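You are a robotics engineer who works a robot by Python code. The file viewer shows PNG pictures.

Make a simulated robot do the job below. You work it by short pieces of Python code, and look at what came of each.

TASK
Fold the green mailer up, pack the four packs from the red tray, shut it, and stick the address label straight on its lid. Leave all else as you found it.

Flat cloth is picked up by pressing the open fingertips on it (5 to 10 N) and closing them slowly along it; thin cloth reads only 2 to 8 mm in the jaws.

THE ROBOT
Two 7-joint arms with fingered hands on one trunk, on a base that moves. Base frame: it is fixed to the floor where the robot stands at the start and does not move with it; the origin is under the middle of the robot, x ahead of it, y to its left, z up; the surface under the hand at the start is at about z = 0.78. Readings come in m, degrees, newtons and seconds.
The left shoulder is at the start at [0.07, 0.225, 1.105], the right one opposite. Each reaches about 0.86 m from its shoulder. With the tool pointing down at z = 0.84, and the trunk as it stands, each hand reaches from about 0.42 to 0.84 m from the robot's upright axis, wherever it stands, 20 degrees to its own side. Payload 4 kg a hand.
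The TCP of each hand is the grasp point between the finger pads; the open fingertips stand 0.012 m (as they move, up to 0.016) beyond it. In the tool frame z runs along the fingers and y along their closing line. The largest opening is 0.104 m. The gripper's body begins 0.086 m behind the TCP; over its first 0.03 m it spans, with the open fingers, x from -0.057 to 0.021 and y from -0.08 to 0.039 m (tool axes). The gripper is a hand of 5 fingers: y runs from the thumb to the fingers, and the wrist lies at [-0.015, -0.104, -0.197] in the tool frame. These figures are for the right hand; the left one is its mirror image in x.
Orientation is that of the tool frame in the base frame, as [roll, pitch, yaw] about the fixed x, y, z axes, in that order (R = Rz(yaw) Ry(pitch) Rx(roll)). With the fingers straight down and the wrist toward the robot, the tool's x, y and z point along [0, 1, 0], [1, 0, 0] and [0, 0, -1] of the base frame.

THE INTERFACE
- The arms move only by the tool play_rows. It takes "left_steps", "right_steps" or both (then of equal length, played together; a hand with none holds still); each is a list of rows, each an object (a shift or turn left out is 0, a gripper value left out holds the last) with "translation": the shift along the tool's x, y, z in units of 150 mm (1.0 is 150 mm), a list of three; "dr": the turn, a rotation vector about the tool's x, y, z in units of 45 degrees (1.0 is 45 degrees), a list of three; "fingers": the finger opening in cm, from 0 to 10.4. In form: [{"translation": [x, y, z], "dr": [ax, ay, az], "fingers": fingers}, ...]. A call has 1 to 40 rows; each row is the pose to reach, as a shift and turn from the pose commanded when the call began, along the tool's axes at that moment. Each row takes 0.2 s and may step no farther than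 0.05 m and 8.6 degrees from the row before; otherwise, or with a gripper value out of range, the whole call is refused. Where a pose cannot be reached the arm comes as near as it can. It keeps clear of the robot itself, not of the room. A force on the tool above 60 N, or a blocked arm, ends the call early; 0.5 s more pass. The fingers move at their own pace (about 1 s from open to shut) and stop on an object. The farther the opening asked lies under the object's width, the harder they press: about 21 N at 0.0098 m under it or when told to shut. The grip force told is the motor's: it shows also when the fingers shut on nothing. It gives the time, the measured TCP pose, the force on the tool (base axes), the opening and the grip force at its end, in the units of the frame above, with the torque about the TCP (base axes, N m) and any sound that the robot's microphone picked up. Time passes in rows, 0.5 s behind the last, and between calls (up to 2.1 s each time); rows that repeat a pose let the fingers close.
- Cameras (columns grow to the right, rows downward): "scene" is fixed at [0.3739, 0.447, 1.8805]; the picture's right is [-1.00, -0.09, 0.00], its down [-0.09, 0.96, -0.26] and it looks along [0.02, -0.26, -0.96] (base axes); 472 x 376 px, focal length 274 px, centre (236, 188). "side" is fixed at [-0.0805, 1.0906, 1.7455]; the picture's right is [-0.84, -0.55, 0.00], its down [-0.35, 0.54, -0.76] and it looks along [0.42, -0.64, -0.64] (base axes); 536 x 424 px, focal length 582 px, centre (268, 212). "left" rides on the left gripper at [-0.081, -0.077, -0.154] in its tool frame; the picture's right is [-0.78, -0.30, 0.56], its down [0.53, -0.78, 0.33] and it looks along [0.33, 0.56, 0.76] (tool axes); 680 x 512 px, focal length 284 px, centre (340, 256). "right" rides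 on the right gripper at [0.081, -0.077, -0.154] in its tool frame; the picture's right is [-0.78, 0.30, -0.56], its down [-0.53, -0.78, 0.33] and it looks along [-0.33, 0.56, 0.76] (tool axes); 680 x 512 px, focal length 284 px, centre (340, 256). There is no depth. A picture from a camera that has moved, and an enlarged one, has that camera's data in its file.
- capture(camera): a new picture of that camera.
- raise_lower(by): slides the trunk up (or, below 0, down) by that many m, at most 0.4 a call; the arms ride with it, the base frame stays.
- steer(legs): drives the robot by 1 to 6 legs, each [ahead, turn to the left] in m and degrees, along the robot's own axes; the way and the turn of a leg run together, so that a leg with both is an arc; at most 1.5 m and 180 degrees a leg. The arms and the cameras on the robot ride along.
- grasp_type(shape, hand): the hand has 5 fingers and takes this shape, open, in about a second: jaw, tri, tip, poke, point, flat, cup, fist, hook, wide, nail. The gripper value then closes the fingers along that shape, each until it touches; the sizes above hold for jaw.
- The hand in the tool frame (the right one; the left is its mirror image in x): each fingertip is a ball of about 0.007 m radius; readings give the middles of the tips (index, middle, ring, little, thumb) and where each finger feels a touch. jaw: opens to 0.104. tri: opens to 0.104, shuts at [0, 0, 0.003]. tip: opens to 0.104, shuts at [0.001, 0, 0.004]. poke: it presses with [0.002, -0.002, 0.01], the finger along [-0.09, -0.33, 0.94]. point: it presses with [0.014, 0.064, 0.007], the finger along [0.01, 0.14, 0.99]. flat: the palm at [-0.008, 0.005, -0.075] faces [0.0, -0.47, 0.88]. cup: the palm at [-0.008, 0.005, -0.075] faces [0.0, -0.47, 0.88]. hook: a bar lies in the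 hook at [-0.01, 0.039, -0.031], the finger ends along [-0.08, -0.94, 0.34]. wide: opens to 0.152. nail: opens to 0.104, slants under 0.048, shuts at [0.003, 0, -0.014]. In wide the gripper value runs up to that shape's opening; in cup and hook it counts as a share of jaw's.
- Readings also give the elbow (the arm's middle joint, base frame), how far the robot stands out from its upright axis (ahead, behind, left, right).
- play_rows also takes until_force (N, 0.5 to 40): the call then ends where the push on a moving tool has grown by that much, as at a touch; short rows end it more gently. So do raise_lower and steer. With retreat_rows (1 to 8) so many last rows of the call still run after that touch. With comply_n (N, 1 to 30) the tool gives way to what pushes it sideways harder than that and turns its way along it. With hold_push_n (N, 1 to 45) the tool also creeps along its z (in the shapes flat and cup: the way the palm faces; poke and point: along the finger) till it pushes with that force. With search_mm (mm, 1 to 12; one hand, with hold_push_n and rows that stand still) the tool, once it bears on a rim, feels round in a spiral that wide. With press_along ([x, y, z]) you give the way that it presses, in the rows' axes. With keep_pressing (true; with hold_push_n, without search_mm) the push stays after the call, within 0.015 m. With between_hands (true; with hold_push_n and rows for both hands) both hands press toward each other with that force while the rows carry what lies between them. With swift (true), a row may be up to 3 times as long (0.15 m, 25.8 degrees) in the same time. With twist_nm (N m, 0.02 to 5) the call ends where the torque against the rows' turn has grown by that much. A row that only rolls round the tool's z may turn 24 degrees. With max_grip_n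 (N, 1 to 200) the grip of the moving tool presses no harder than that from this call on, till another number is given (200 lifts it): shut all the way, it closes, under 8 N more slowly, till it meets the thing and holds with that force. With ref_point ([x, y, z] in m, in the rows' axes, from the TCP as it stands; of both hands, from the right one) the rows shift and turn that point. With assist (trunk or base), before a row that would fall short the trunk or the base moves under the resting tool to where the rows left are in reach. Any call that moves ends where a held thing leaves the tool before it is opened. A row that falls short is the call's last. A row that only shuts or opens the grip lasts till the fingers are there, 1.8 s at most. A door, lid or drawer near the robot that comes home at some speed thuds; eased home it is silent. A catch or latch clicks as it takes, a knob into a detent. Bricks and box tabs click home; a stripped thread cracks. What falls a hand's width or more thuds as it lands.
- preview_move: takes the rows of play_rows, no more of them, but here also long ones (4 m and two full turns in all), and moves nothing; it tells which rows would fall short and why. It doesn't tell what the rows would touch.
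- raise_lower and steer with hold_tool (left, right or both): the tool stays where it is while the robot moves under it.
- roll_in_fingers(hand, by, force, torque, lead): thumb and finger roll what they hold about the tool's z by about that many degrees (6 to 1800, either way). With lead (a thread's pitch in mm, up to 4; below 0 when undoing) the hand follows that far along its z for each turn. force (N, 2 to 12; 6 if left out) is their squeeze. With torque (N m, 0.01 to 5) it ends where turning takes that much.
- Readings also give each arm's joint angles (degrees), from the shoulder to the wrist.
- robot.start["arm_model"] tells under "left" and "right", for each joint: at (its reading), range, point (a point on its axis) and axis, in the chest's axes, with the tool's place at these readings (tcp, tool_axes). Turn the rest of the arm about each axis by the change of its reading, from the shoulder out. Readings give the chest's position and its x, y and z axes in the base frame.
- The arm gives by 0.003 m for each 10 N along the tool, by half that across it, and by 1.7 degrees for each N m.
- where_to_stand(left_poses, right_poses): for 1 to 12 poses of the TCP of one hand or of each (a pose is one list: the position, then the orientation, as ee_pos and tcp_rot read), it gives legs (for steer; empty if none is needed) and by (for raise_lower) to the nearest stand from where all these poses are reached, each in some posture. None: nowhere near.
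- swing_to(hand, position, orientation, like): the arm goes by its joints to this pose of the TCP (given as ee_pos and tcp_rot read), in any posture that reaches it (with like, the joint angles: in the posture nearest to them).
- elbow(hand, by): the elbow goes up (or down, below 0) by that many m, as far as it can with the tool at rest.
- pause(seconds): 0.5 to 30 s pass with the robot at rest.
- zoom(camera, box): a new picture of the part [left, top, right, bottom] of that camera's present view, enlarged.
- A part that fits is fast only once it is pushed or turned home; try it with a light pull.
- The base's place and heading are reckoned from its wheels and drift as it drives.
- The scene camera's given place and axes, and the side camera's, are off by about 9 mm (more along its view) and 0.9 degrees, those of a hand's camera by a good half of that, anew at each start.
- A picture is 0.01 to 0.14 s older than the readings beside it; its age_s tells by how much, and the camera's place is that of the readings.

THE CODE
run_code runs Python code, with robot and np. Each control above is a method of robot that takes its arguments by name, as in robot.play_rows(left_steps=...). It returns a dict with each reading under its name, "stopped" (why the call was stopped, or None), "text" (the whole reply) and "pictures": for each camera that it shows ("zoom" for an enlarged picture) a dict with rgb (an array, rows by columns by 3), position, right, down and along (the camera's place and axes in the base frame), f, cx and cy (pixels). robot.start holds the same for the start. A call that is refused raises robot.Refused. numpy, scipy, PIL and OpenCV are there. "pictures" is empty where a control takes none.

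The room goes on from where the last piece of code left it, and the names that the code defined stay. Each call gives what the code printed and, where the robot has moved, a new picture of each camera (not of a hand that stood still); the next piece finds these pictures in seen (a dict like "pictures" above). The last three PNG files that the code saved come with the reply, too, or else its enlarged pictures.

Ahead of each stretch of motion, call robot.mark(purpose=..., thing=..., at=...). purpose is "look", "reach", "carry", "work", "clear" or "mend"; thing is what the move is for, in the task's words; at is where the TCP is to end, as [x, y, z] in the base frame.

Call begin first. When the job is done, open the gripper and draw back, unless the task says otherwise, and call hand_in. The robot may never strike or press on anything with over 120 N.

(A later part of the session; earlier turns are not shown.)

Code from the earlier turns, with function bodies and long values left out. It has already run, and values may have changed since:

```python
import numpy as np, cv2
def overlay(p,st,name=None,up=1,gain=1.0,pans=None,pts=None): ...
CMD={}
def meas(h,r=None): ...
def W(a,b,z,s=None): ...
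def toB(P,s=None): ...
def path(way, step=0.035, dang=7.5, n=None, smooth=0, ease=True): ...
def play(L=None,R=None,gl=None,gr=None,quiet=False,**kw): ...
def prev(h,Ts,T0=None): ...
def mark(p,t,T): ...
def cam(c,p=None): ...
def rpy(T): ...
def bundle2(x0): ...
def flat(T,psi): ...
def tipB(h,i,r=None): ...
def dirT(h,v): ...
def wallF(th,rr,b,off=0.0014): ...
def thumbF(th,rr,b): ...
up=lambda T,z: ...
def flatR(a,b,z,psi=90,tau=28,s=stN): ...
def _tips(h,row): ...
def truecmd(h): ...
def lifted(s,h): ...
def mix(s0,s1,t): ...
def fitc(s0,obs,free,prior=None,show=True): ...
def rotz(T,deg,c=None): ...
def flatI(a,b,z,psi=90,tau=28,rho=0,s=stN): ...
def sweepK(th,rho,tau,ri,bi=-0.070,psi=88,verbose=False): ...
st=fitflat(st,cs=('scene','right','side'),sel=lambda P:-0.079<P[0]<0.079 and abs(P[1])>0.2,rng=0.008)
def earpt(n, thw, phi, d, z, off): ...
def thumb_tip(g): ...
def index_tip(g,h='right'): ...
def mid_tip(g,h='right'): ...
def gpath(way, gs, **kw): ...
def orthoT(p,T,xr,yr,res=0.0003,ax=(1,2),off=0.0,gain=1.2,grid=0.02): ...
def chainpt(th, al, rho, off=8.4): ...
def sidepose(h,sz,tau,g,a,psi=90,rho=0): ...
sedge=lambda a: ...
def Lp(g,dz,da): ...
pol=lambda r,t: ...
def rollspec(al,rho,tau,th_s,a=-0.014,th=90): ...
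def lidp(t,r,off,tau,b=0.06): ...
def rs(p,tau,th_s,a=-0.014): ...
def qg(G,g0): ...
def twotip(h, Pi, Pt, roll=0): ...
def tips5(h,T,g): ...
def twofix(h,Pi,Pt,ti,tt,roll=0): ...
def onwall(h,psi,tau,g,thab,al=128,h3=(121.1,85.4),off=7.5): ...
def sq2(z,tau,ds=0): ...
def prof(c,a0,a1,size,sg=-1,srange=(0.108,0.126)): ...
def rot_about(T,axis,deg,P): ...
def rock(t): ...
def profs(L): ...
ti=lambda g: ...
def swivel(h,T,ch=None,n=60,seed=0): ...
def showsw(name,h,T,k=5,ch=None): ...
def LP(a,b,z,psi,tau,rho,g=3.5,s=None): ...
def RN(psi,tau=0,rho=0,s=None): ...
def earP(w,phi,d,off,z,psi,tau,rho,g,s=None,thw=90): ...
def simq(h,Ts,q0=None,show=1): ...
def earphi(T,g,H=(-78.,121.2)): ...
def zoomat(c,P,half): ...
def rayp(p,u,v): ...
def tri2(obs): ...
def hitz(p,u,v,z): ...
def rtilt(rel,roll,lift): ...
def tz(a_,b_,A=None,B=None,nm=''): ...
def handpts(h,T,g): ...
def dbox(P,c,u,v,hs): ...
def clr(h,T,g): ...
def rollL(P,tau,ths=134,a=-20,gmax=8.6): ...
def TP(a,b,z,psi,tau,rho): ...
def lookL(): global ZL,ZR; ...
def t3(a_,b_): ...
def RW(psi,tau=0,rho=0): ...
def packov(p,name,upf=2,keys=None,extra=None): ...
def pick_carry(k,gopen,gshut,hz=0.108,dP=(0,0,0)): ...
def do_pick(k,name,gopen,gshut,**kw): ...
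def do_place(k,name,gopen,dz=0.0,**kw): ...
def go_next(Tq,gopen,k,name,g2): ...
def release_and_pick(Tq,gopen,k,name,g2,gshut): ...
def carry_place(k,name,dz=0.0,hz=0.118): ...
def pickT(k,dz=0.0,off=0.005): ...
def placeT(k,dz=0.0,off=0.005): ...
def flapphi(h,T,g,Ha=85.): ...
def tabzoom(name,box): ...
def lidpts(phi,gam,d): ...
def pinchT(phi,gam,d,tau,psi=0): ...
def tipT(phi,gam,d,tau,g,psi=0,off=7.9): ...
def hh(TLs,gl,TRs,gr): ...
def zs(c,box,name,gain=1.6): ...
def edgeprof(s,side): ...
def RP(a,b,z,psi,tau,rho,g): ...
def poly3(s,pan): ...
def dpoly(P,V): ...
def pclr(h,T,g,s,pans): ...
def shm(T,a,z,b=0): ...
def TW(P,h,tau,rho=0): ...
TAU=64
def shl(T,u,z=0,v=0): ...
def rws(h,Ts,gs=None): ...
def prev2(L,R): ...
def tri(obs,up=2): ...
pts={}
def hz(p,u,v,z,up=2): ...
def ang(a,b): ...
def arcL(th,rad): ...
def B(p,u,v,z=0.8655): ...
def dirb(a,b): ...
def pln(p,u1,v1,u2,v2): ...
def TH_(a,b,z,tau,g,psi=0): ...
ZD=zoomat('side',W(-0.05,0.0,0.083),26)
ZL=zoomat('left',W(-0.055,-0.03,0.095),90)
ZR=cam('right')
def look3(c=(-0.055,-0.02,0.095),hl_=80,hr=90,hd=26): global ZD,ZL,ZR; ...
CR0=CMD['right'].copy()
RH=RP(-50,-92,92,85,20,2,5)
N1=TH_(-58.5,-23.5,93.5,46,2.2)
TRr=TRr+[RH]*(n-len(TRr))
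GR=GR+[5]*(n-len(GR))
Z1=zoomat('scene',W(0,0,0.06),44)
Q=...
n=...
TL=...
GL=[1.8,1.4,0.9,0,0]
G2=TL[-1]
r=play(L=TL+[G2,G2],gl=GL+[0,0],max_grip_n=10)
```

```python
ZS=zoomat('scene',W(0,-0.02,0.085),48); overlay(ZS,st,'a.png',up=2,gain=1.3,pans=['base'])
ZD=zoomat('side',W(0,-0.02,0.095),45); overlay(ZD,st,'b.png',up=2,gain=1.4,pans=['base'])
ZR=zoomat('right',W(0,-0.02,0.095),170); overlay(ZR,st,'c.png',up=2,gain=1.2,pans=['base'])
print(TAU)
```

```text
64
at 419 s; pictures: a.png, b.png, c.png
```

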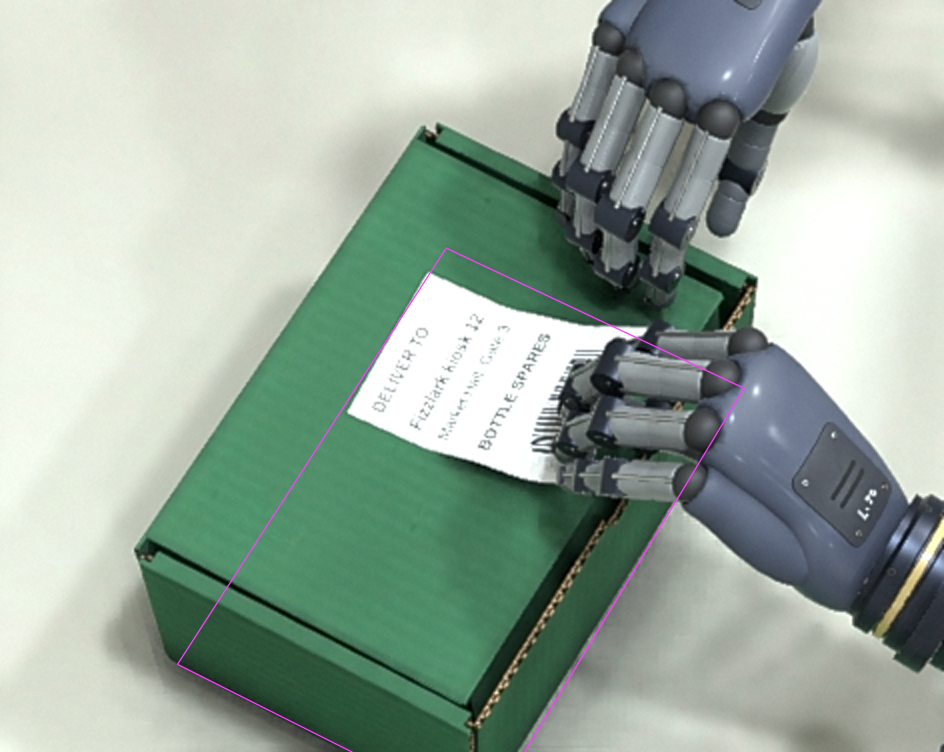

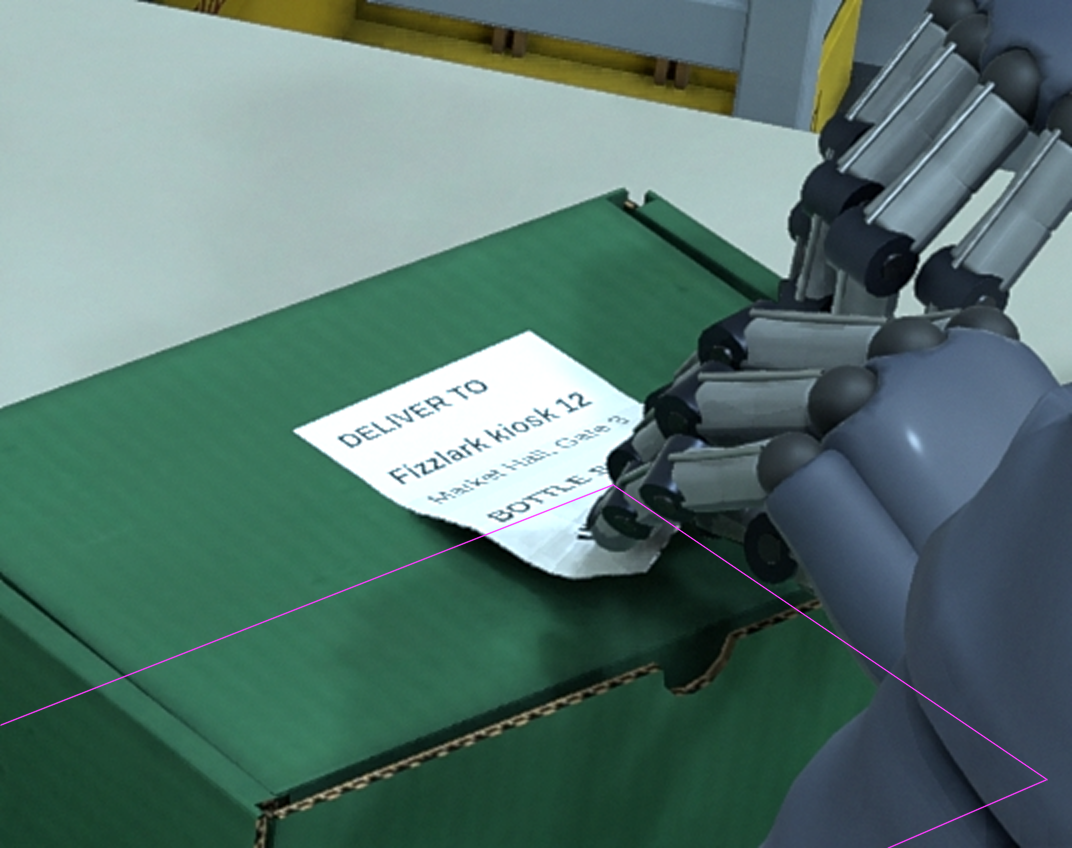

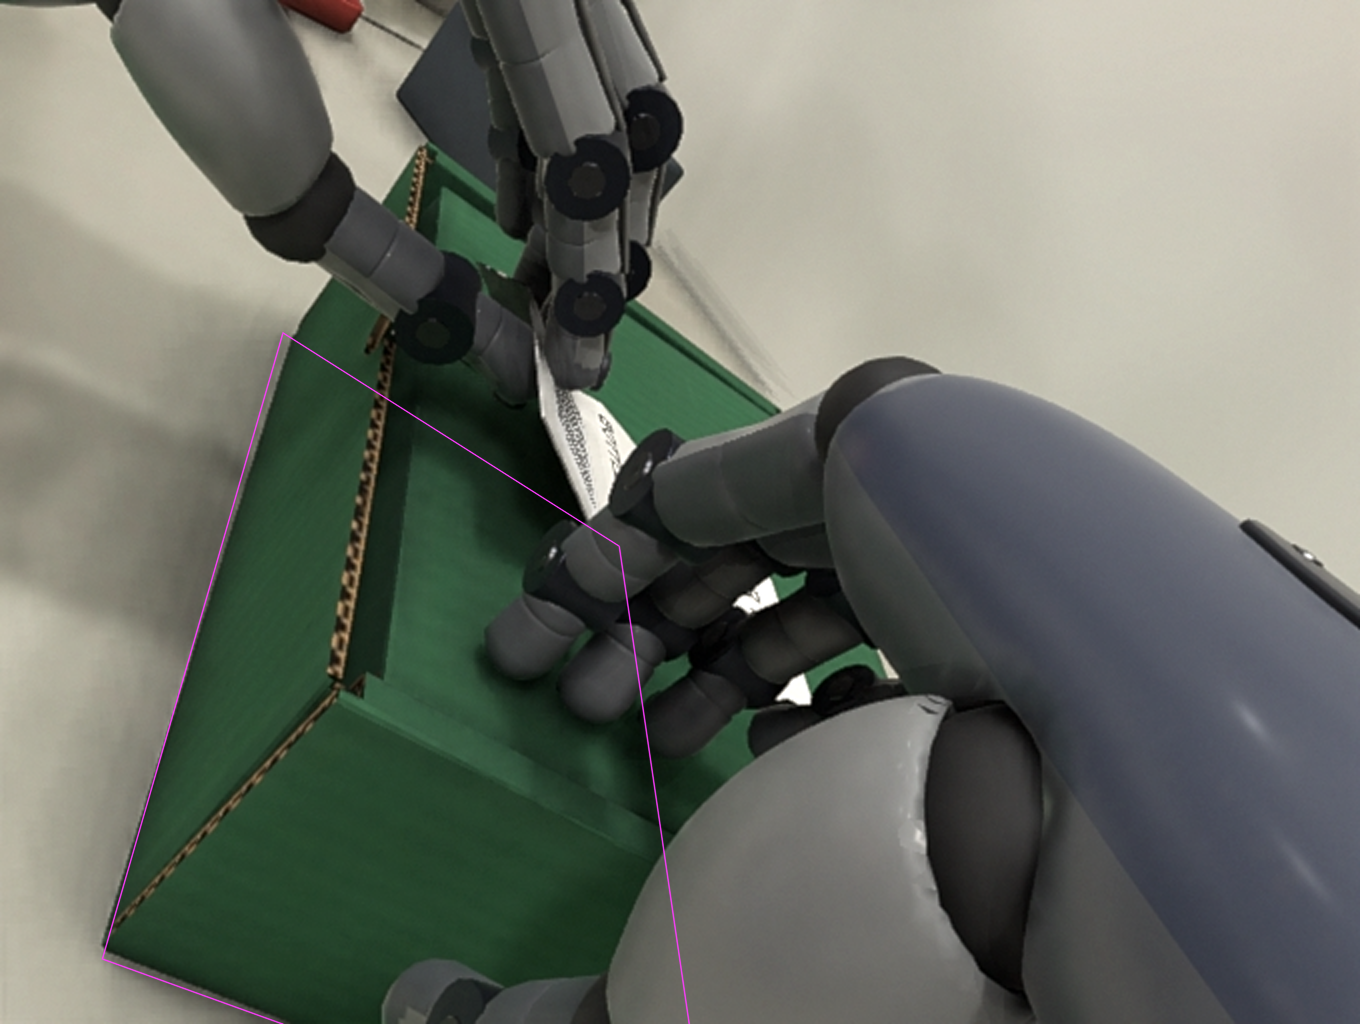

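```python
pts={'FL':(473,726),'FR':(755,279),'BRo':(438,124),'BLo':(135,550),'lidBR':(421,127),'lidBL':(146,538),'lidFR':(723,296),'lidFL':(467,700),'labR':(429,272),'labL':(347,411)}
for k,(u,v) in pts.items(): print(k,np.round(B(ZS,u,v,0.8655),1))
print(np.round(toB(meas('left')[:3,3])*1000,1))
print(tri([(ZS,429,272),(ZD,529,331)]),tri([(ZS,347,411),(ZD,293,430)]))
for o in ([(ZS,429,272),(ZD,529,331)],[(ZS,347,411),(ZD,293,430)]):
    print(np.round(toB(tri(o)[0])*1000,1))
```

```text
FL [-76.2 123.7  85.5]
FR [ -79.8 -121.5   85.5]
BRo [  80.3 -125.1   85.5]
BLo [ 89.2 120.5  85.5]
lidBR [  86.2 -120.2   85.5]
lidBL [ 88.  113.4  85.5]
lidFR [ -71.5 -107.4   85.5]
lidFL [-68.3 114.5  85.5]
labR [ 46.6 -57.1  85.5]
labL [43.7 19.7 85.5]
[-55.7 -23.5 110.9]
(array([ 0.499, -0.272,  0.867]), [0.4, 0.4]) (array([ 0.526, -0.201,  0.866]), [0.1, 0.1])
[ 46.3 -56.1  86.7]
[43.4 20.2 86.2]
at 419 s; pictures: none, as the robot has not moved
```

```python
c=W(0.0025,0.0,0); Pfar=W(0.045,-0.0185,0.0855)
st=dict(st); st['x'],st['y'],st['yaw']=float(c[0]),float(c[1]),-24.0; SN=dict(st)
aW=np.array([np.cos(np.radians(-24)),np.sin(np.radians(-24)),0]); bW=np.array([-aW[1],aW[0],0])
T0=CMD['left'].copy(); print(np.round(toB(T0[:3,3])*1000,1), np.round(toB(Pfar)*1000,1))
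v=T0[:3,3]-Pfar; hdir=np.array([v[0],v[1],0]); hl=np.linalg.norm(hdir); hdir/=hl
th0=np.degrees(np.arctan2(v[2],hl)); r0=np.linalg.norm(v); print(th0,r0)
def peel(th,rad): 
    T=T0.copy(); T[:3,3]=Pfar+rad/1000*(hdir*np.cos(np.radians(th))+np.array([0,0,np.sin(np.radians(th))])); return T
way=[T0,peel(22,103),peel(31,102.5),peel(40,102.5),peel(48,103.5),peel(53,108),peel(56,114)]
Ts=path(way,step=0.006,ease=False)
print(len(Ts),[np.round(toB(w[:3,3])*1000,1).tolist() for w in way])
print(prev('left',Ts)[:400])
```

```text
[-57.8 -24.3 110. ] [ 42.8 -17.8  85.5]
13.663596721046128 0.10373965364196601
14 [[-57.8, -24.3, 110.0], [-52.5, -24.0, 124.1], [-44.9, -23.5, 138.3], [-35.5, -22.9, 151.4], [-26.3, -22.3, 162.4], [-22.0, -22.0, 171.8], [-20.8, -21.9, 180.0]]
every row is in reach
left fingertips at the last pose, as now bent (base frame): [[0.455, -0.221, 0.963], [0.462, -0.206, 0.963], [0.463, -0.189, 0.96], [0.46, -0.171, 0.967], [0.452, -0.215, 0.954]]
at 419 s; pictures: scene, side
```

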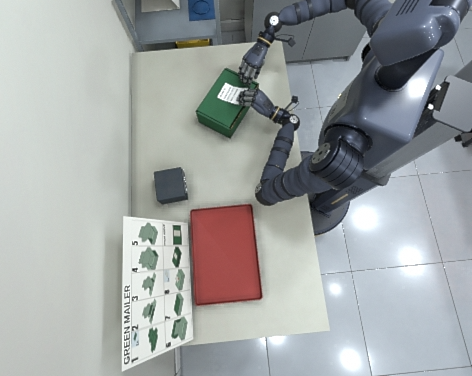

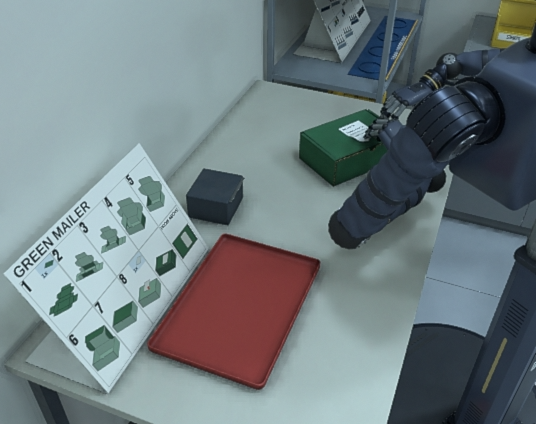

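```python
z=zs('side',[130,205,215,290],'a.png',gain=1.2)
z=zs('scene',[155,215,200,260],'b.png',gain=1.0)
```

```text
at 419 s; pictures: a.png, b.png
```

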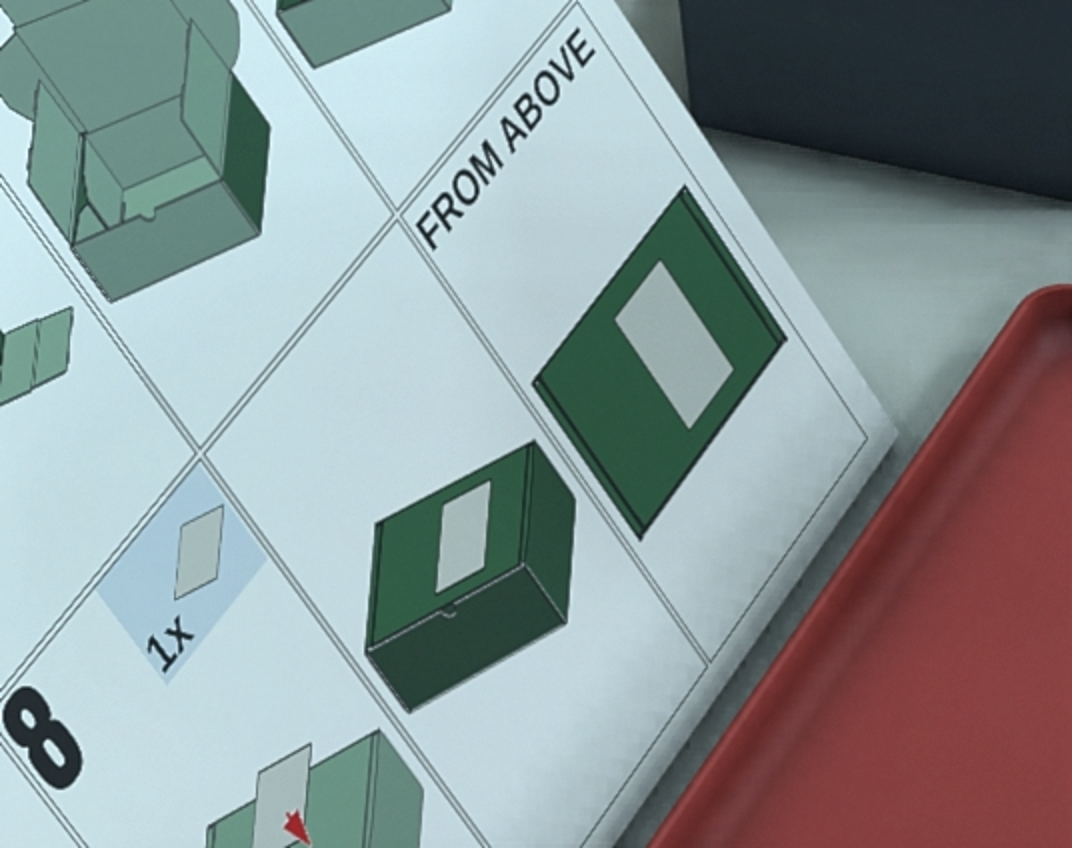

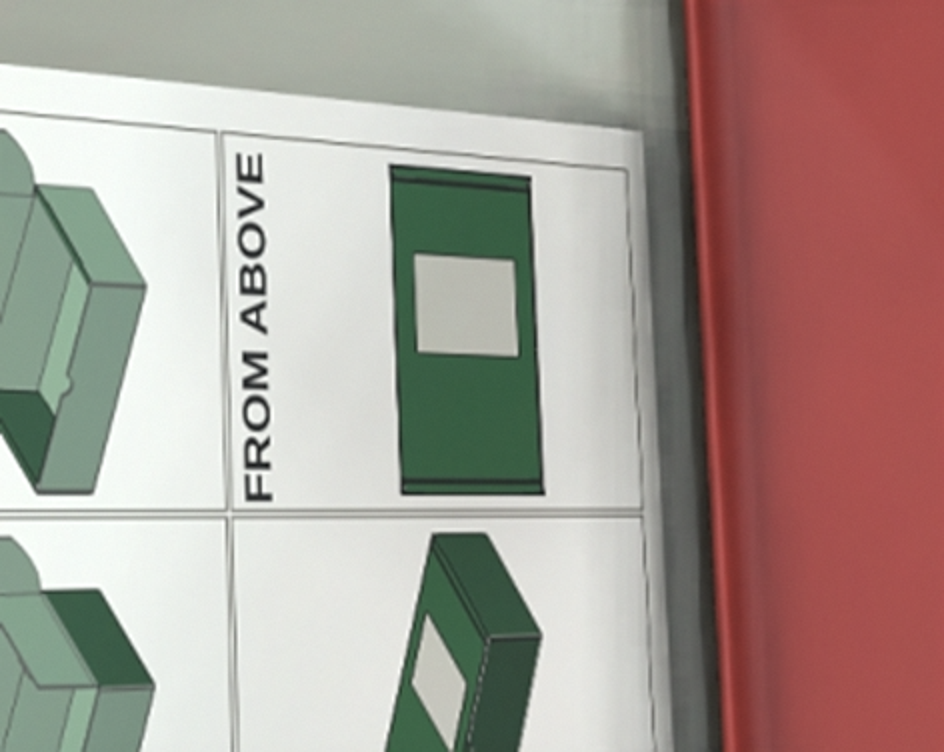

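```python
import cv2
src=np.float32([[389,164],[531,176],[545,494],[401,494]]); dst=np.float32([[81,-125.5],[-81,-125.5],[-81,125.5],[81,125.5]])
Hh=cv2.getPerspectiveTransform(src,dst)
L=cv2.perspectiveTransform(np.float32([[[414,253],[514,259],[519,357],[418,352]]]),Hh)[0]; print(L,L.mean(0))
src=np.float32([[685,185],[788,340],[641,541],[532,383]])
Hh=cv2.getPerspectiveTransform(src,dst)
L=cv2.perspectiveTransform(np.float32([[[661,260],[734,369],[691,429],[615,319]]]),Hh)[0]; print(L,L.mean(0))
mark('mend','address label',way[-1])
r=play(L=Ts,until_force=10)
print(np.round(toB(meas('left')[:3,3])*1000,1), r['left_contact_force'], r['left_finger_gap'])
ZS=zoomat('scene',W(0,-0.02,0.11),48); overlay(ZS,st,'a.png',up=2,gain=1.3,pans=['base'])
ZD=zoomat('side',W(0,-0.02,0.12),45); overlay(ZD,st,'b.png',up=2,gain=1.4,pans=['base'])
ZR=zoomat('right',W(0,-0.02,0.12),170); overlay(ZR,st,'c.png',up=2,gain=1.2,pans=['base'])
```

```text
[[ 56.979 -57.966]
 [-56.702 -58.133]
 [-57.627  18.985]
 [ 56.666  17.966]] [ -0.171 -19.787]
[[ 56.831 -58.427]
 [-56.401 -58.299]
 [-57.318  16.171]
 [ 57.388  17.362]] [  0.125 -20.798]
t=422.4 stopped=None
 l B=[-21.8 -22.1 180.8] F_B=[-0.9 -0.2 -0.3] gap=0.0000 gf=9.6 q=[29, 15, -79, 109, 112, 80, -97] err=1.3mm 0.1deg
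 r B=[ -46.1 -123.7   81.9] F_B=[-1.7  0.4 15. ] gap=0.0500 gf=0.0 q=[50, 55, -72, 97, 124, -45, -73] err=1.3mm 0.3deg
  | left_touch: [[-0.0065, 0.0017, 0.0025], [0.0097, -0.0009, 0.0032], -, -, [-0.0003, -0.001, 0.0031]]
  | right_still pressing with: 14
  | right_touch: [-, [-0.0165, 0.0323, 0.0119], -, -, -]
  | left joints allow a turn about the tool's z of: [80.0, -50.0]
  | stops so far: 1, the hardest at 61 N
[-21.8 -22.1 180.8] [-0.9, 0.2, -0.3] 0.0
at 422 s; pictures: scene, left, side, a.png, b.png, c.png
```

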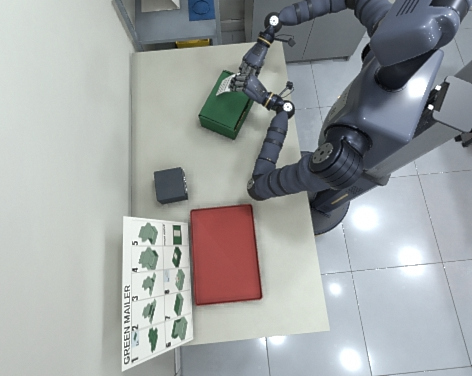

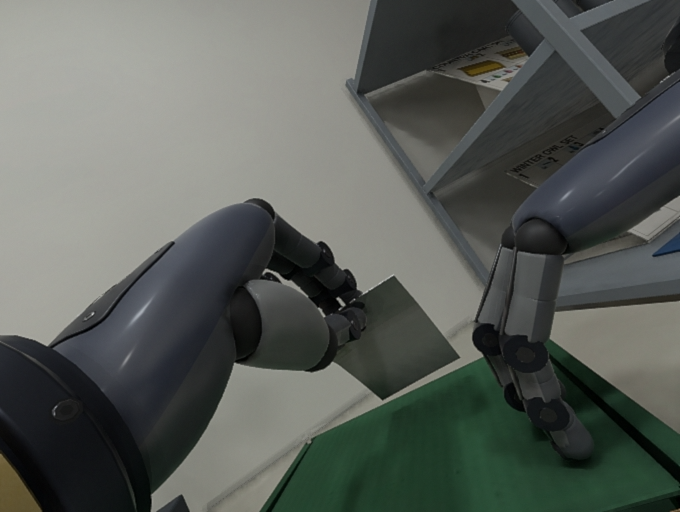

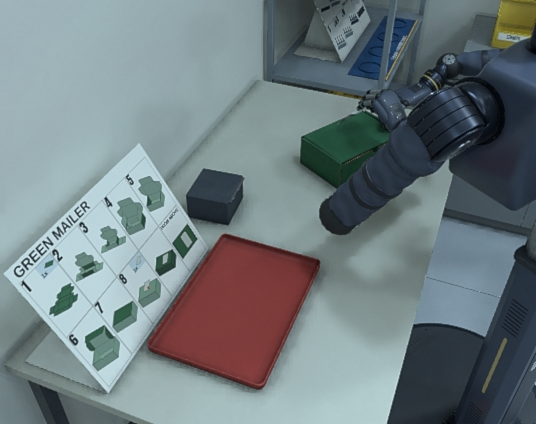

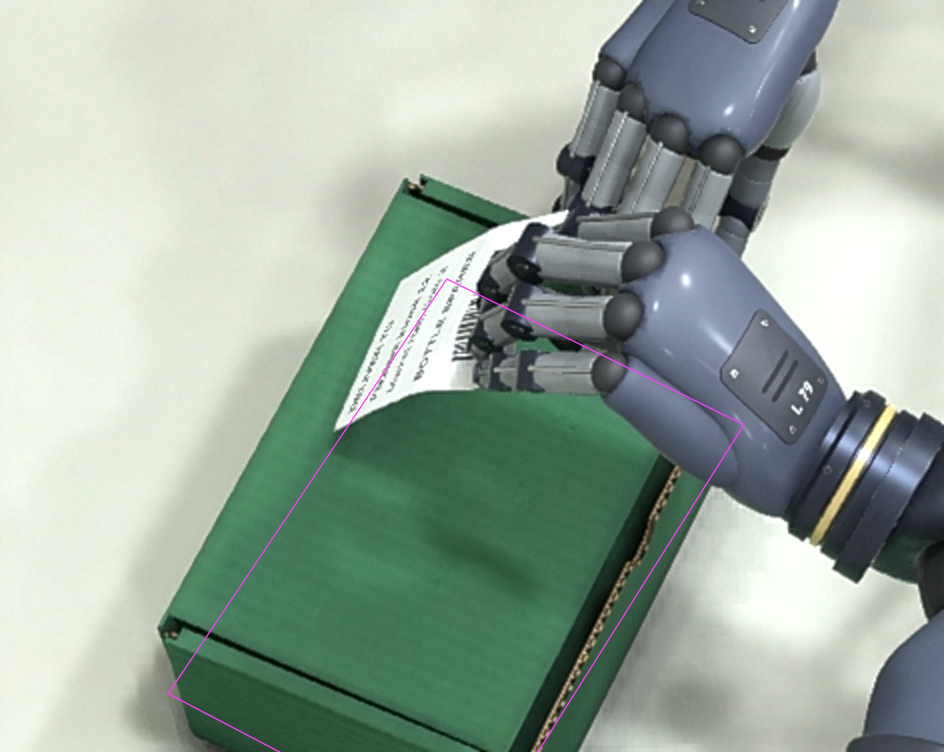

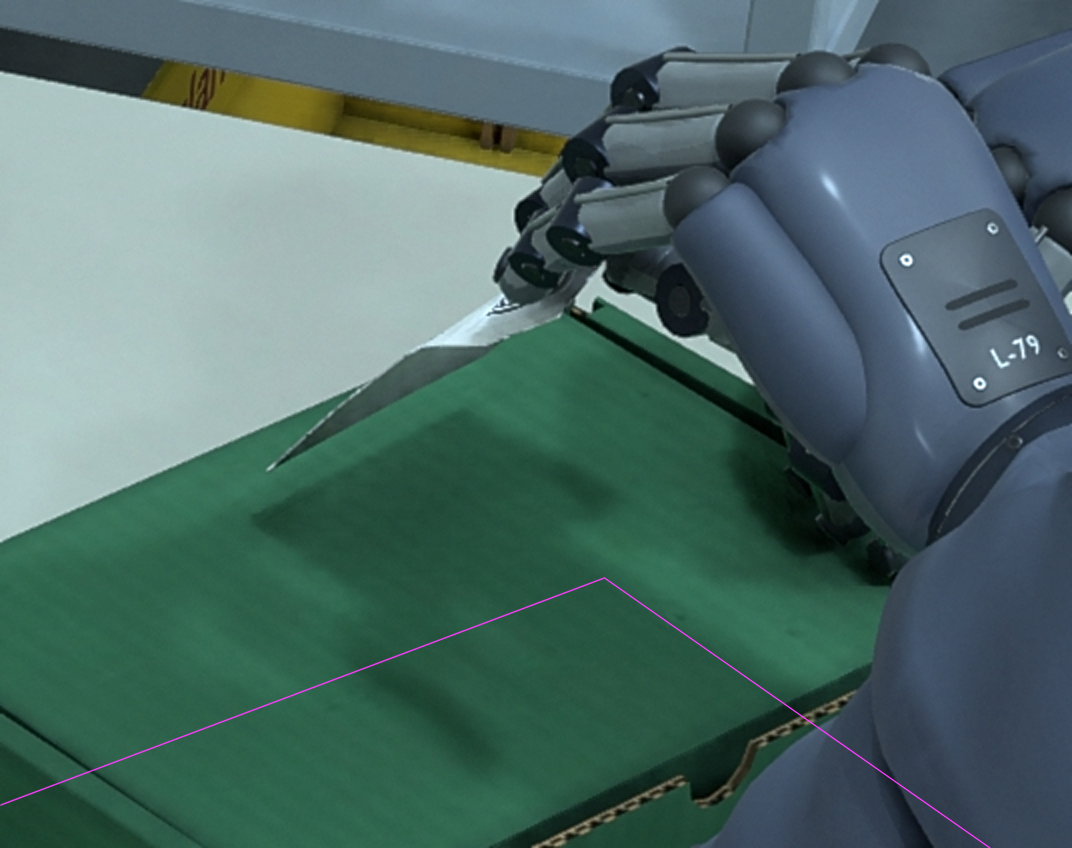

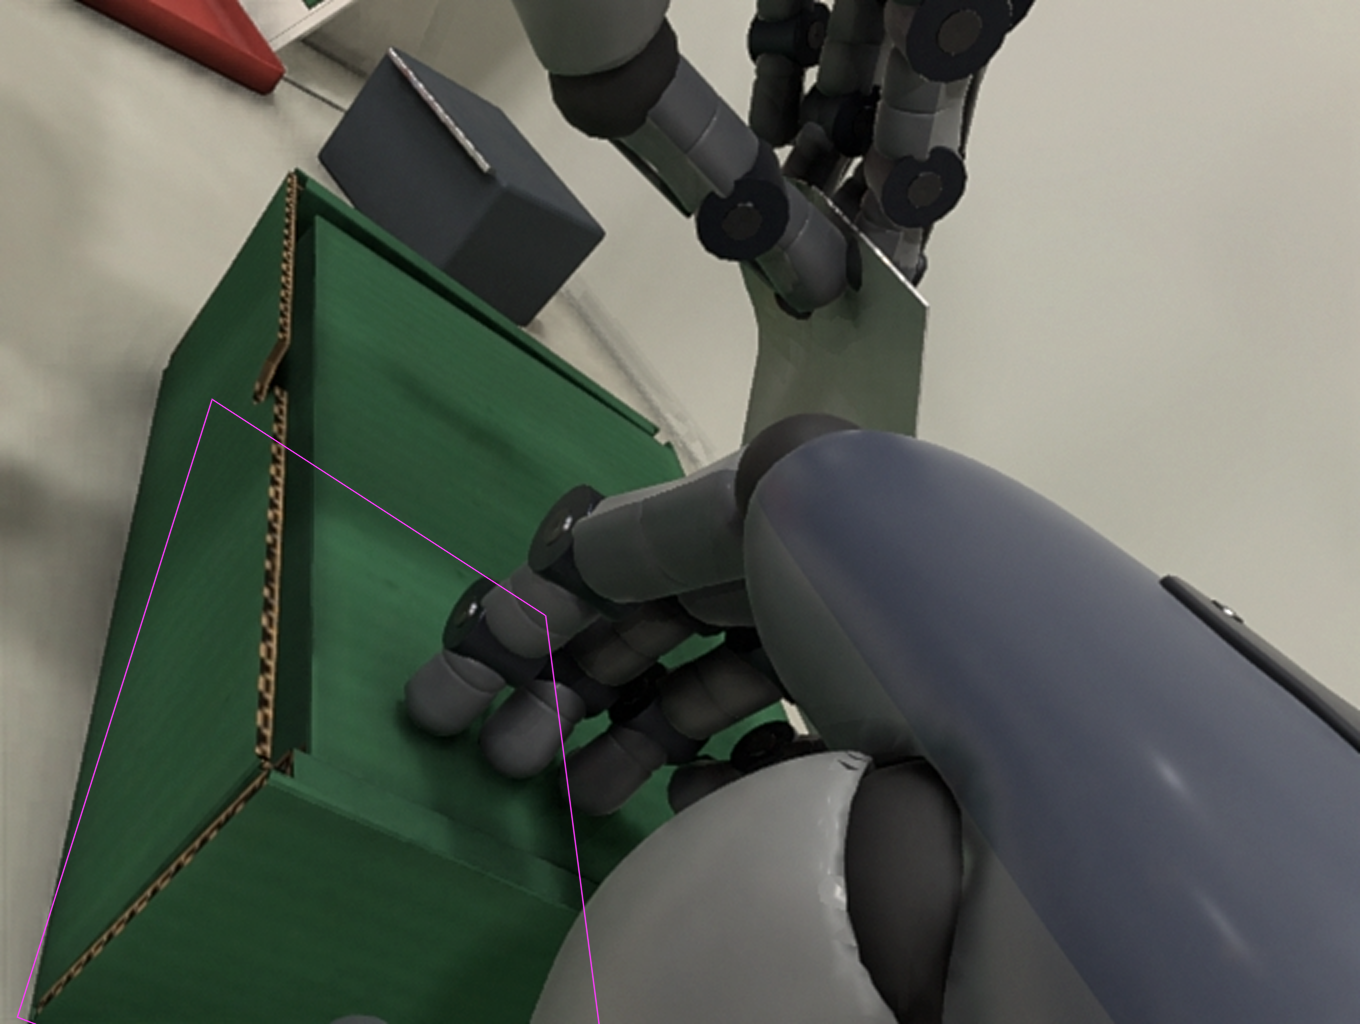

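```python
ZS=zoomat('scene',W(-0.01,0.0,0.085),52); overlay(ZS,st,'a.png',up=2,gain=1.3,pans=['base'])
ZL=zoomat('left',W(0.03,-0.02,0.11),210); overlay(ZL,st,'b.png',up=2,gain=1.6,pans=['base'])
ZD=zoomat('side',W(0,0.0,0.08),60); overlay(ZD,st,'c.png',up=2,gain=1.4,pans=['base'])
```

```text
Traceback (most recent call last):
  File "code247", line 2, in <module>
    ZL=zoomat('left',W(0.03,-0.02,0.11),210); overlay(ZL,st,'b.png',up=2,gain=1.6,pans=['base'])
  File "code127", line 10, in zoomat
    z=robot.zoom(camera=c,box=box)['pictures']['zoom']
      ~~~~~~~~~~^^^^^^^^^^^^^^^^^^
Refused: 532 is not a number from 0 to 512
at 422 s; pictures: a.png
```

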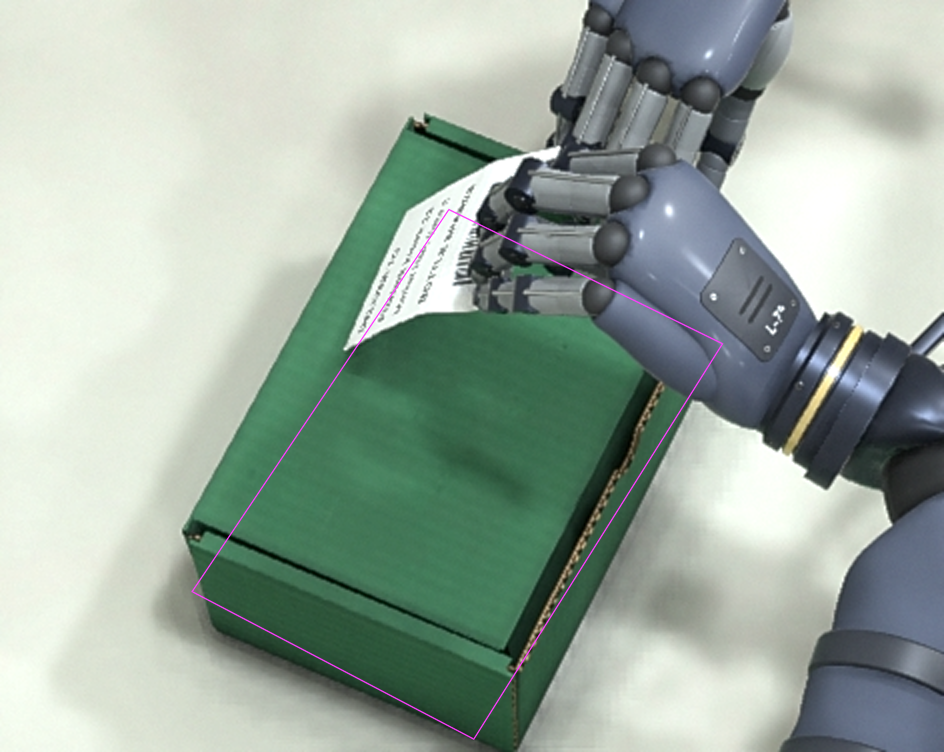

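```python
for k,(u,v) in {'FL':(515,669),'BRo':(427,114),'BLo':(183,532),'lidBR':(409,118),'lidBL':(195,520),'lidFL':(505,649),'front2':(660,388),'lidF2':(642,377)}.items(): print(k,np.round(B(ZS,u,v,0.8655),1))
ZL=zs('left',[290,250,590,475],'b.png',gain=1.6)
ZD=zoomat('side',W(0,0.0,0.08),60); overlay(ZD,st,'c.png',up=2,gain=1.4,pans=['base'])
ZR=cam('right'); overlay(ZR,st,'a.png',up=2,gain=1.2,pans=['base'])
```

```text
FL [-100.6  118.9   85.5]
BRo [  80.7 -112.2   85.5]
BLo [ 64.4 134.   85.5]
lidBR [  87.  -106.1   85.5]
lidBL [ 62.9 126.2  85.5]
lidFL [-91.8 112.6  85.5]
front2 [-87.8 -37.2  85.5]
lidF2 [-77.8 -38.1  85.5]
at 422 s; pictures: b.png, c.png, a.png
```

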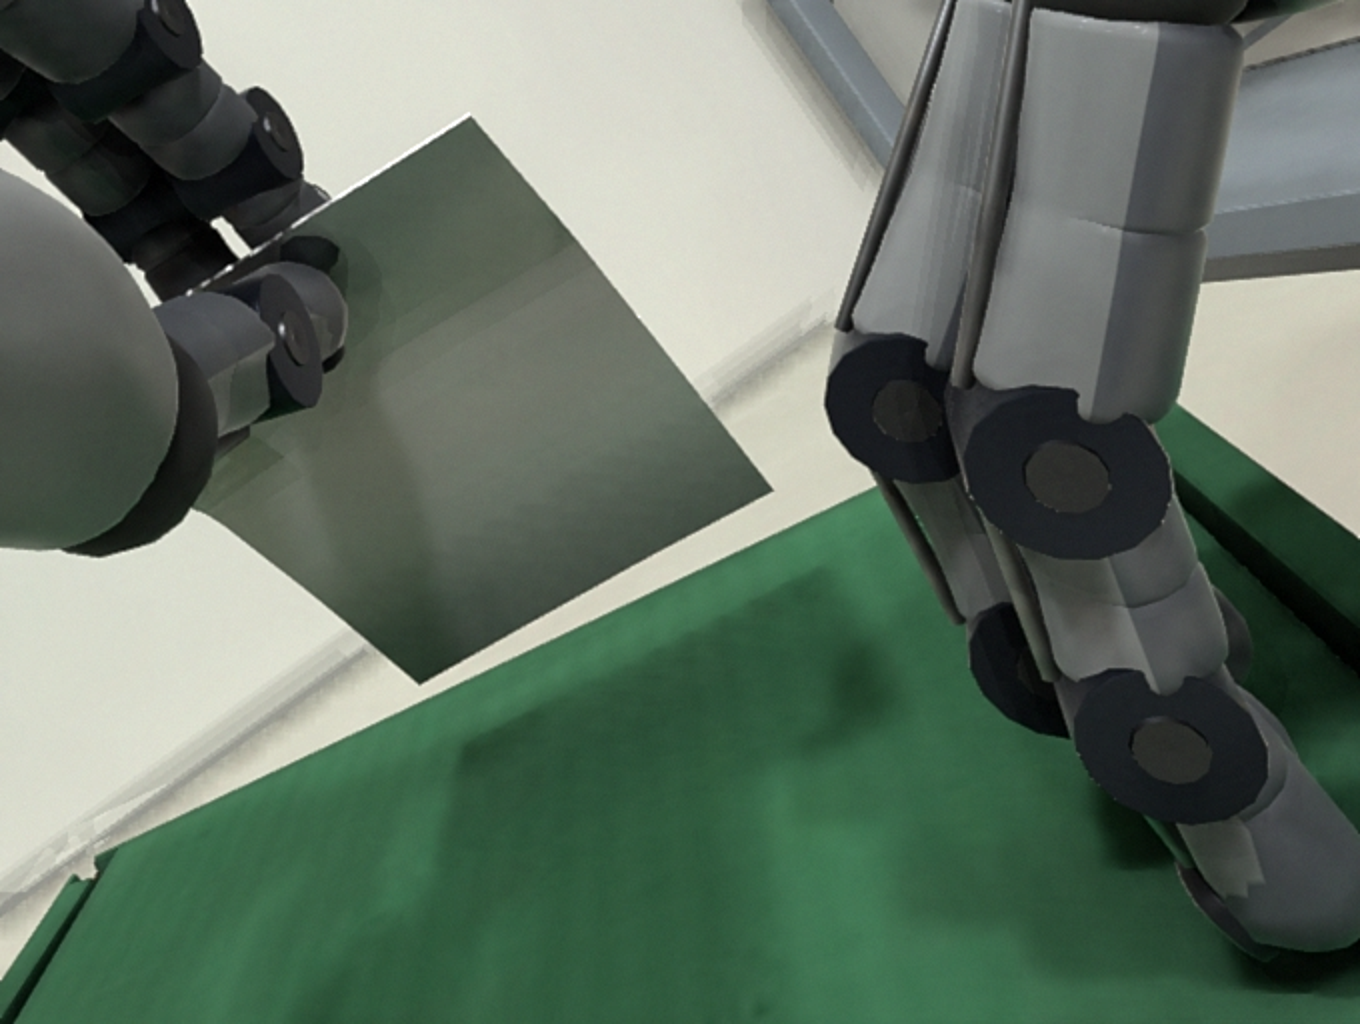

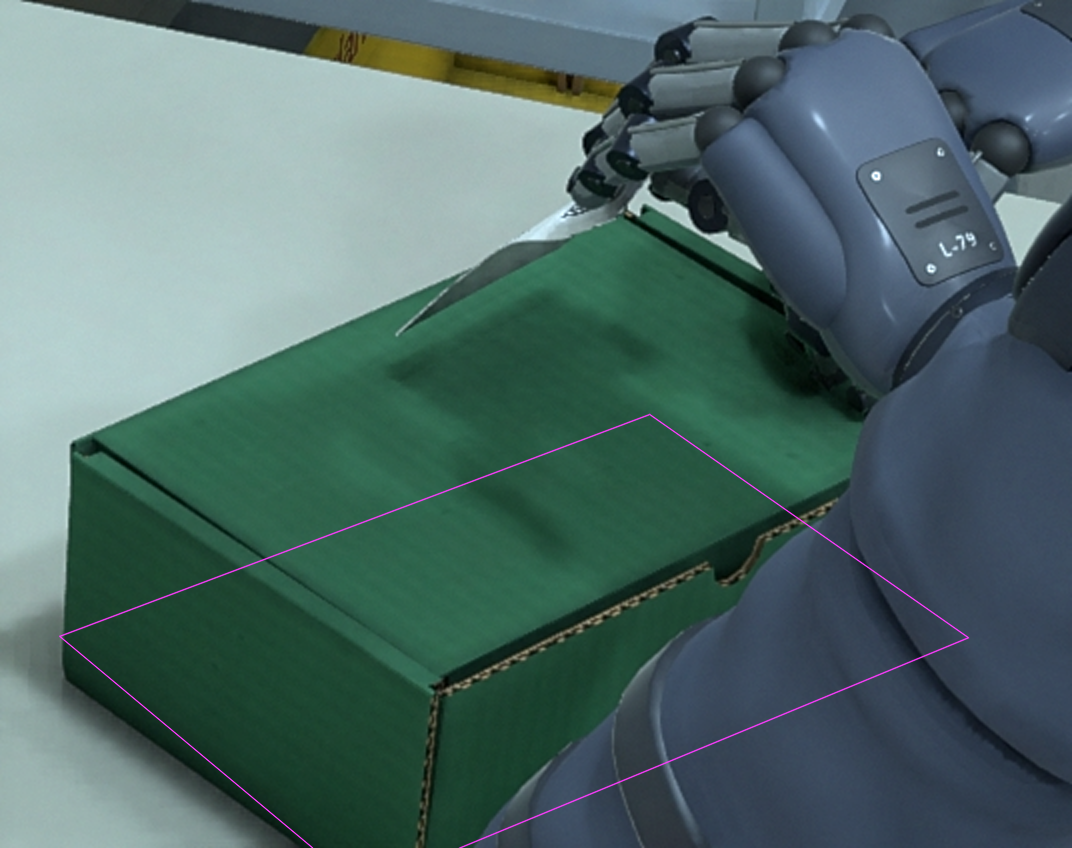

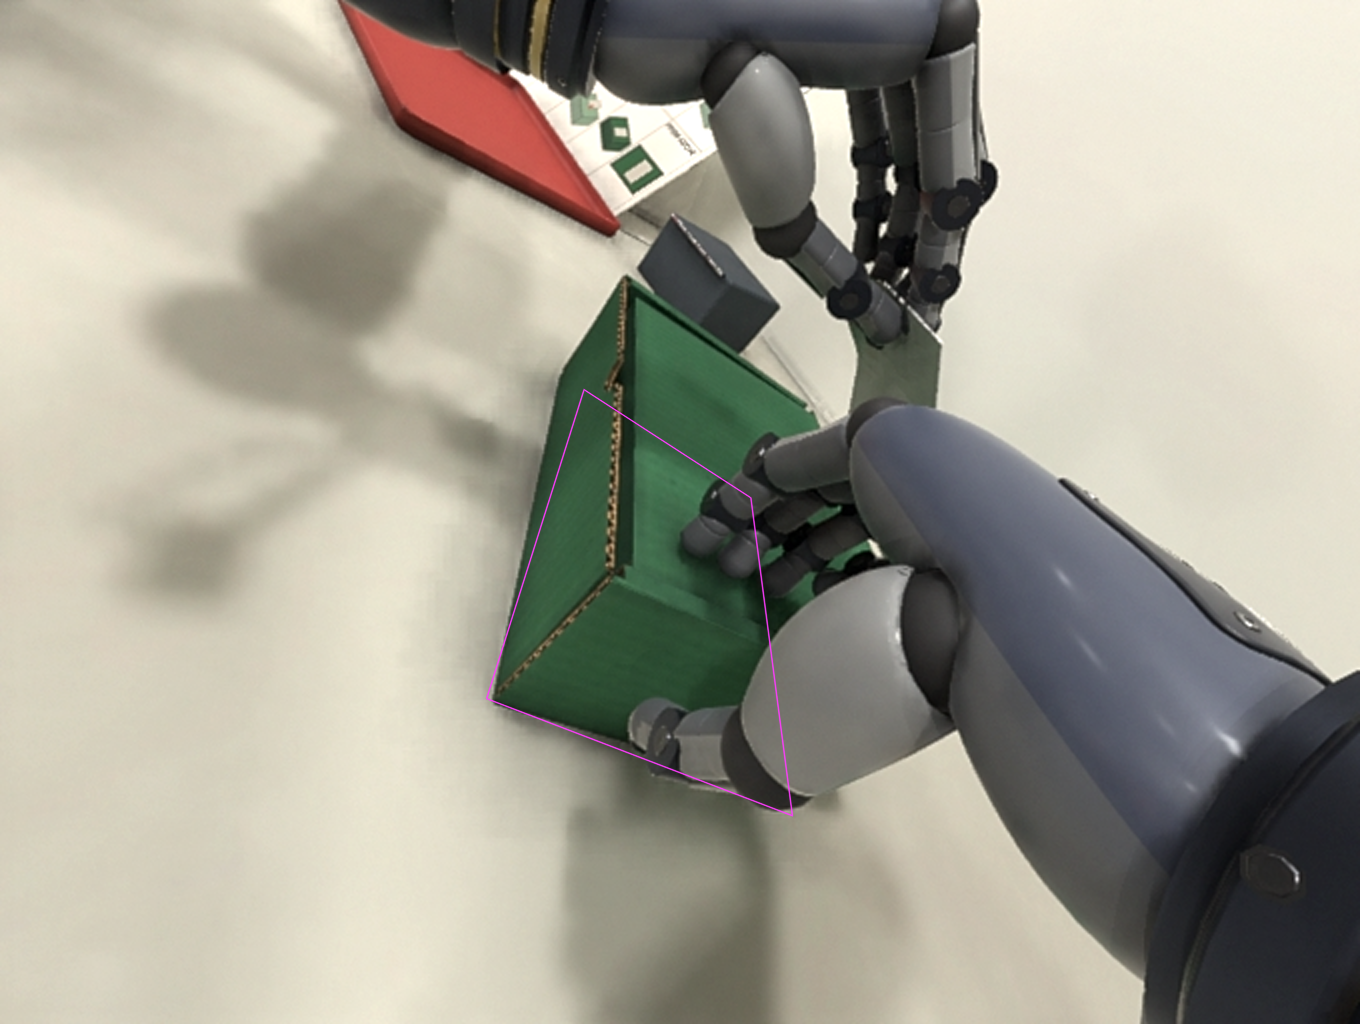

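```python
def rigid(A,Bp):
    A=np.array(A,float);Bp=np.array(Bp,float); ca,cb=A.mean(0),Bp.mean(0); H=(A-ca).T@(Bp-cb)
    an=np.arctan2(H[0,1]-H[1,0],H[0,0]+H[1,1]); R=np.array([[np.cos(an),-np.sin(an)],[np.sin(an),np.cos(an)]]); t=cb-R@ca
    return np.degrees(an),t,np.round(A@R.T+t-Bp,1)
REF={'FL':(-80.85,122.3),'BRo':(80.0,-123.7),'BLo':(84.6,122.0),'lidBR':(85.8,-118.7),'lidBL':(83.5,114.9),'lidFL':(-72.8,113.2)}
now={'FL':(-100.6,118.9),'BRo':(80.7,-112.2),'BLo':(64.4,134),'lidBR':(87,-106.1),'lidBL':(62.9,126.2),'lidFL':(-91.8,112.6)}
an,t,res=rigid([REF[k] for k in now],[now[k] for k in now]); print(an,t,res)
def setst(an,t):
    global st,SN,aW,bW
    c=W(t[0]/1000,t[1]/1000,0); st=dict(st); st['x'],st['y'],st['yaw']=float(c[0]),float(c[1]),st['yaw']+an; SN=dict(st)
    aW=np.array([np.cos(np.radians(st['yaw'])),np.sin(np.radians(st['yaw'])),0]); bW=np.array([-aW[1],aW[0],0])
setst(an,t); print(st['x'],st['y'],st['yaw'])
for nm,o in (('farL',[(ZS,344,351),(ZD,396,336),(ZL,420,686)]),('farR',[(ZS,406,210),(ZL,774,490)]),('nearR',[(ZL,470,117),(ZR,943,344)])):
    X,e=tri(o); print(nm,np.round(toB(X)*1000,1),e)
print(np.round(toB(meas('left')[:3,3])*1000,1), np.round(toB(meas('right')[:3,3])*1000,1))
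overlay(ZS,st,'a.png',up=2,gain=1.3,pans=['base']); overlay(ZD,st,'b.png',up=2,gain=1.4,pans=['base']); overlay(ZR,st,'c.png',up=2,gain=1.2,pans=['base'])
```

```text
4.978630371352363 [-9.502  4.771] [[-0.1  0.7]
 [ 0.2  0.7]
 [-0.2 -0.3]
 [-0.7  0.1]
 [ 0.8  0.3]
 [-0.1 -1.4]]
0.47346387179380406 -0.19519669533345665 -19.021369628647637
farL [54.  15.8 99.5] [0.2, 1.1, 1.2]
farR [ 59.4 -60.7 101.4] [1.3, 1.3]
nearR [-15.  -61.1 185.8] [1.5, 1.5]
[-14.6 -25.7 180.8] [ -47.6 -124.8   81.9]
at 422 s; pictures: a.png, b.png, c.png
```

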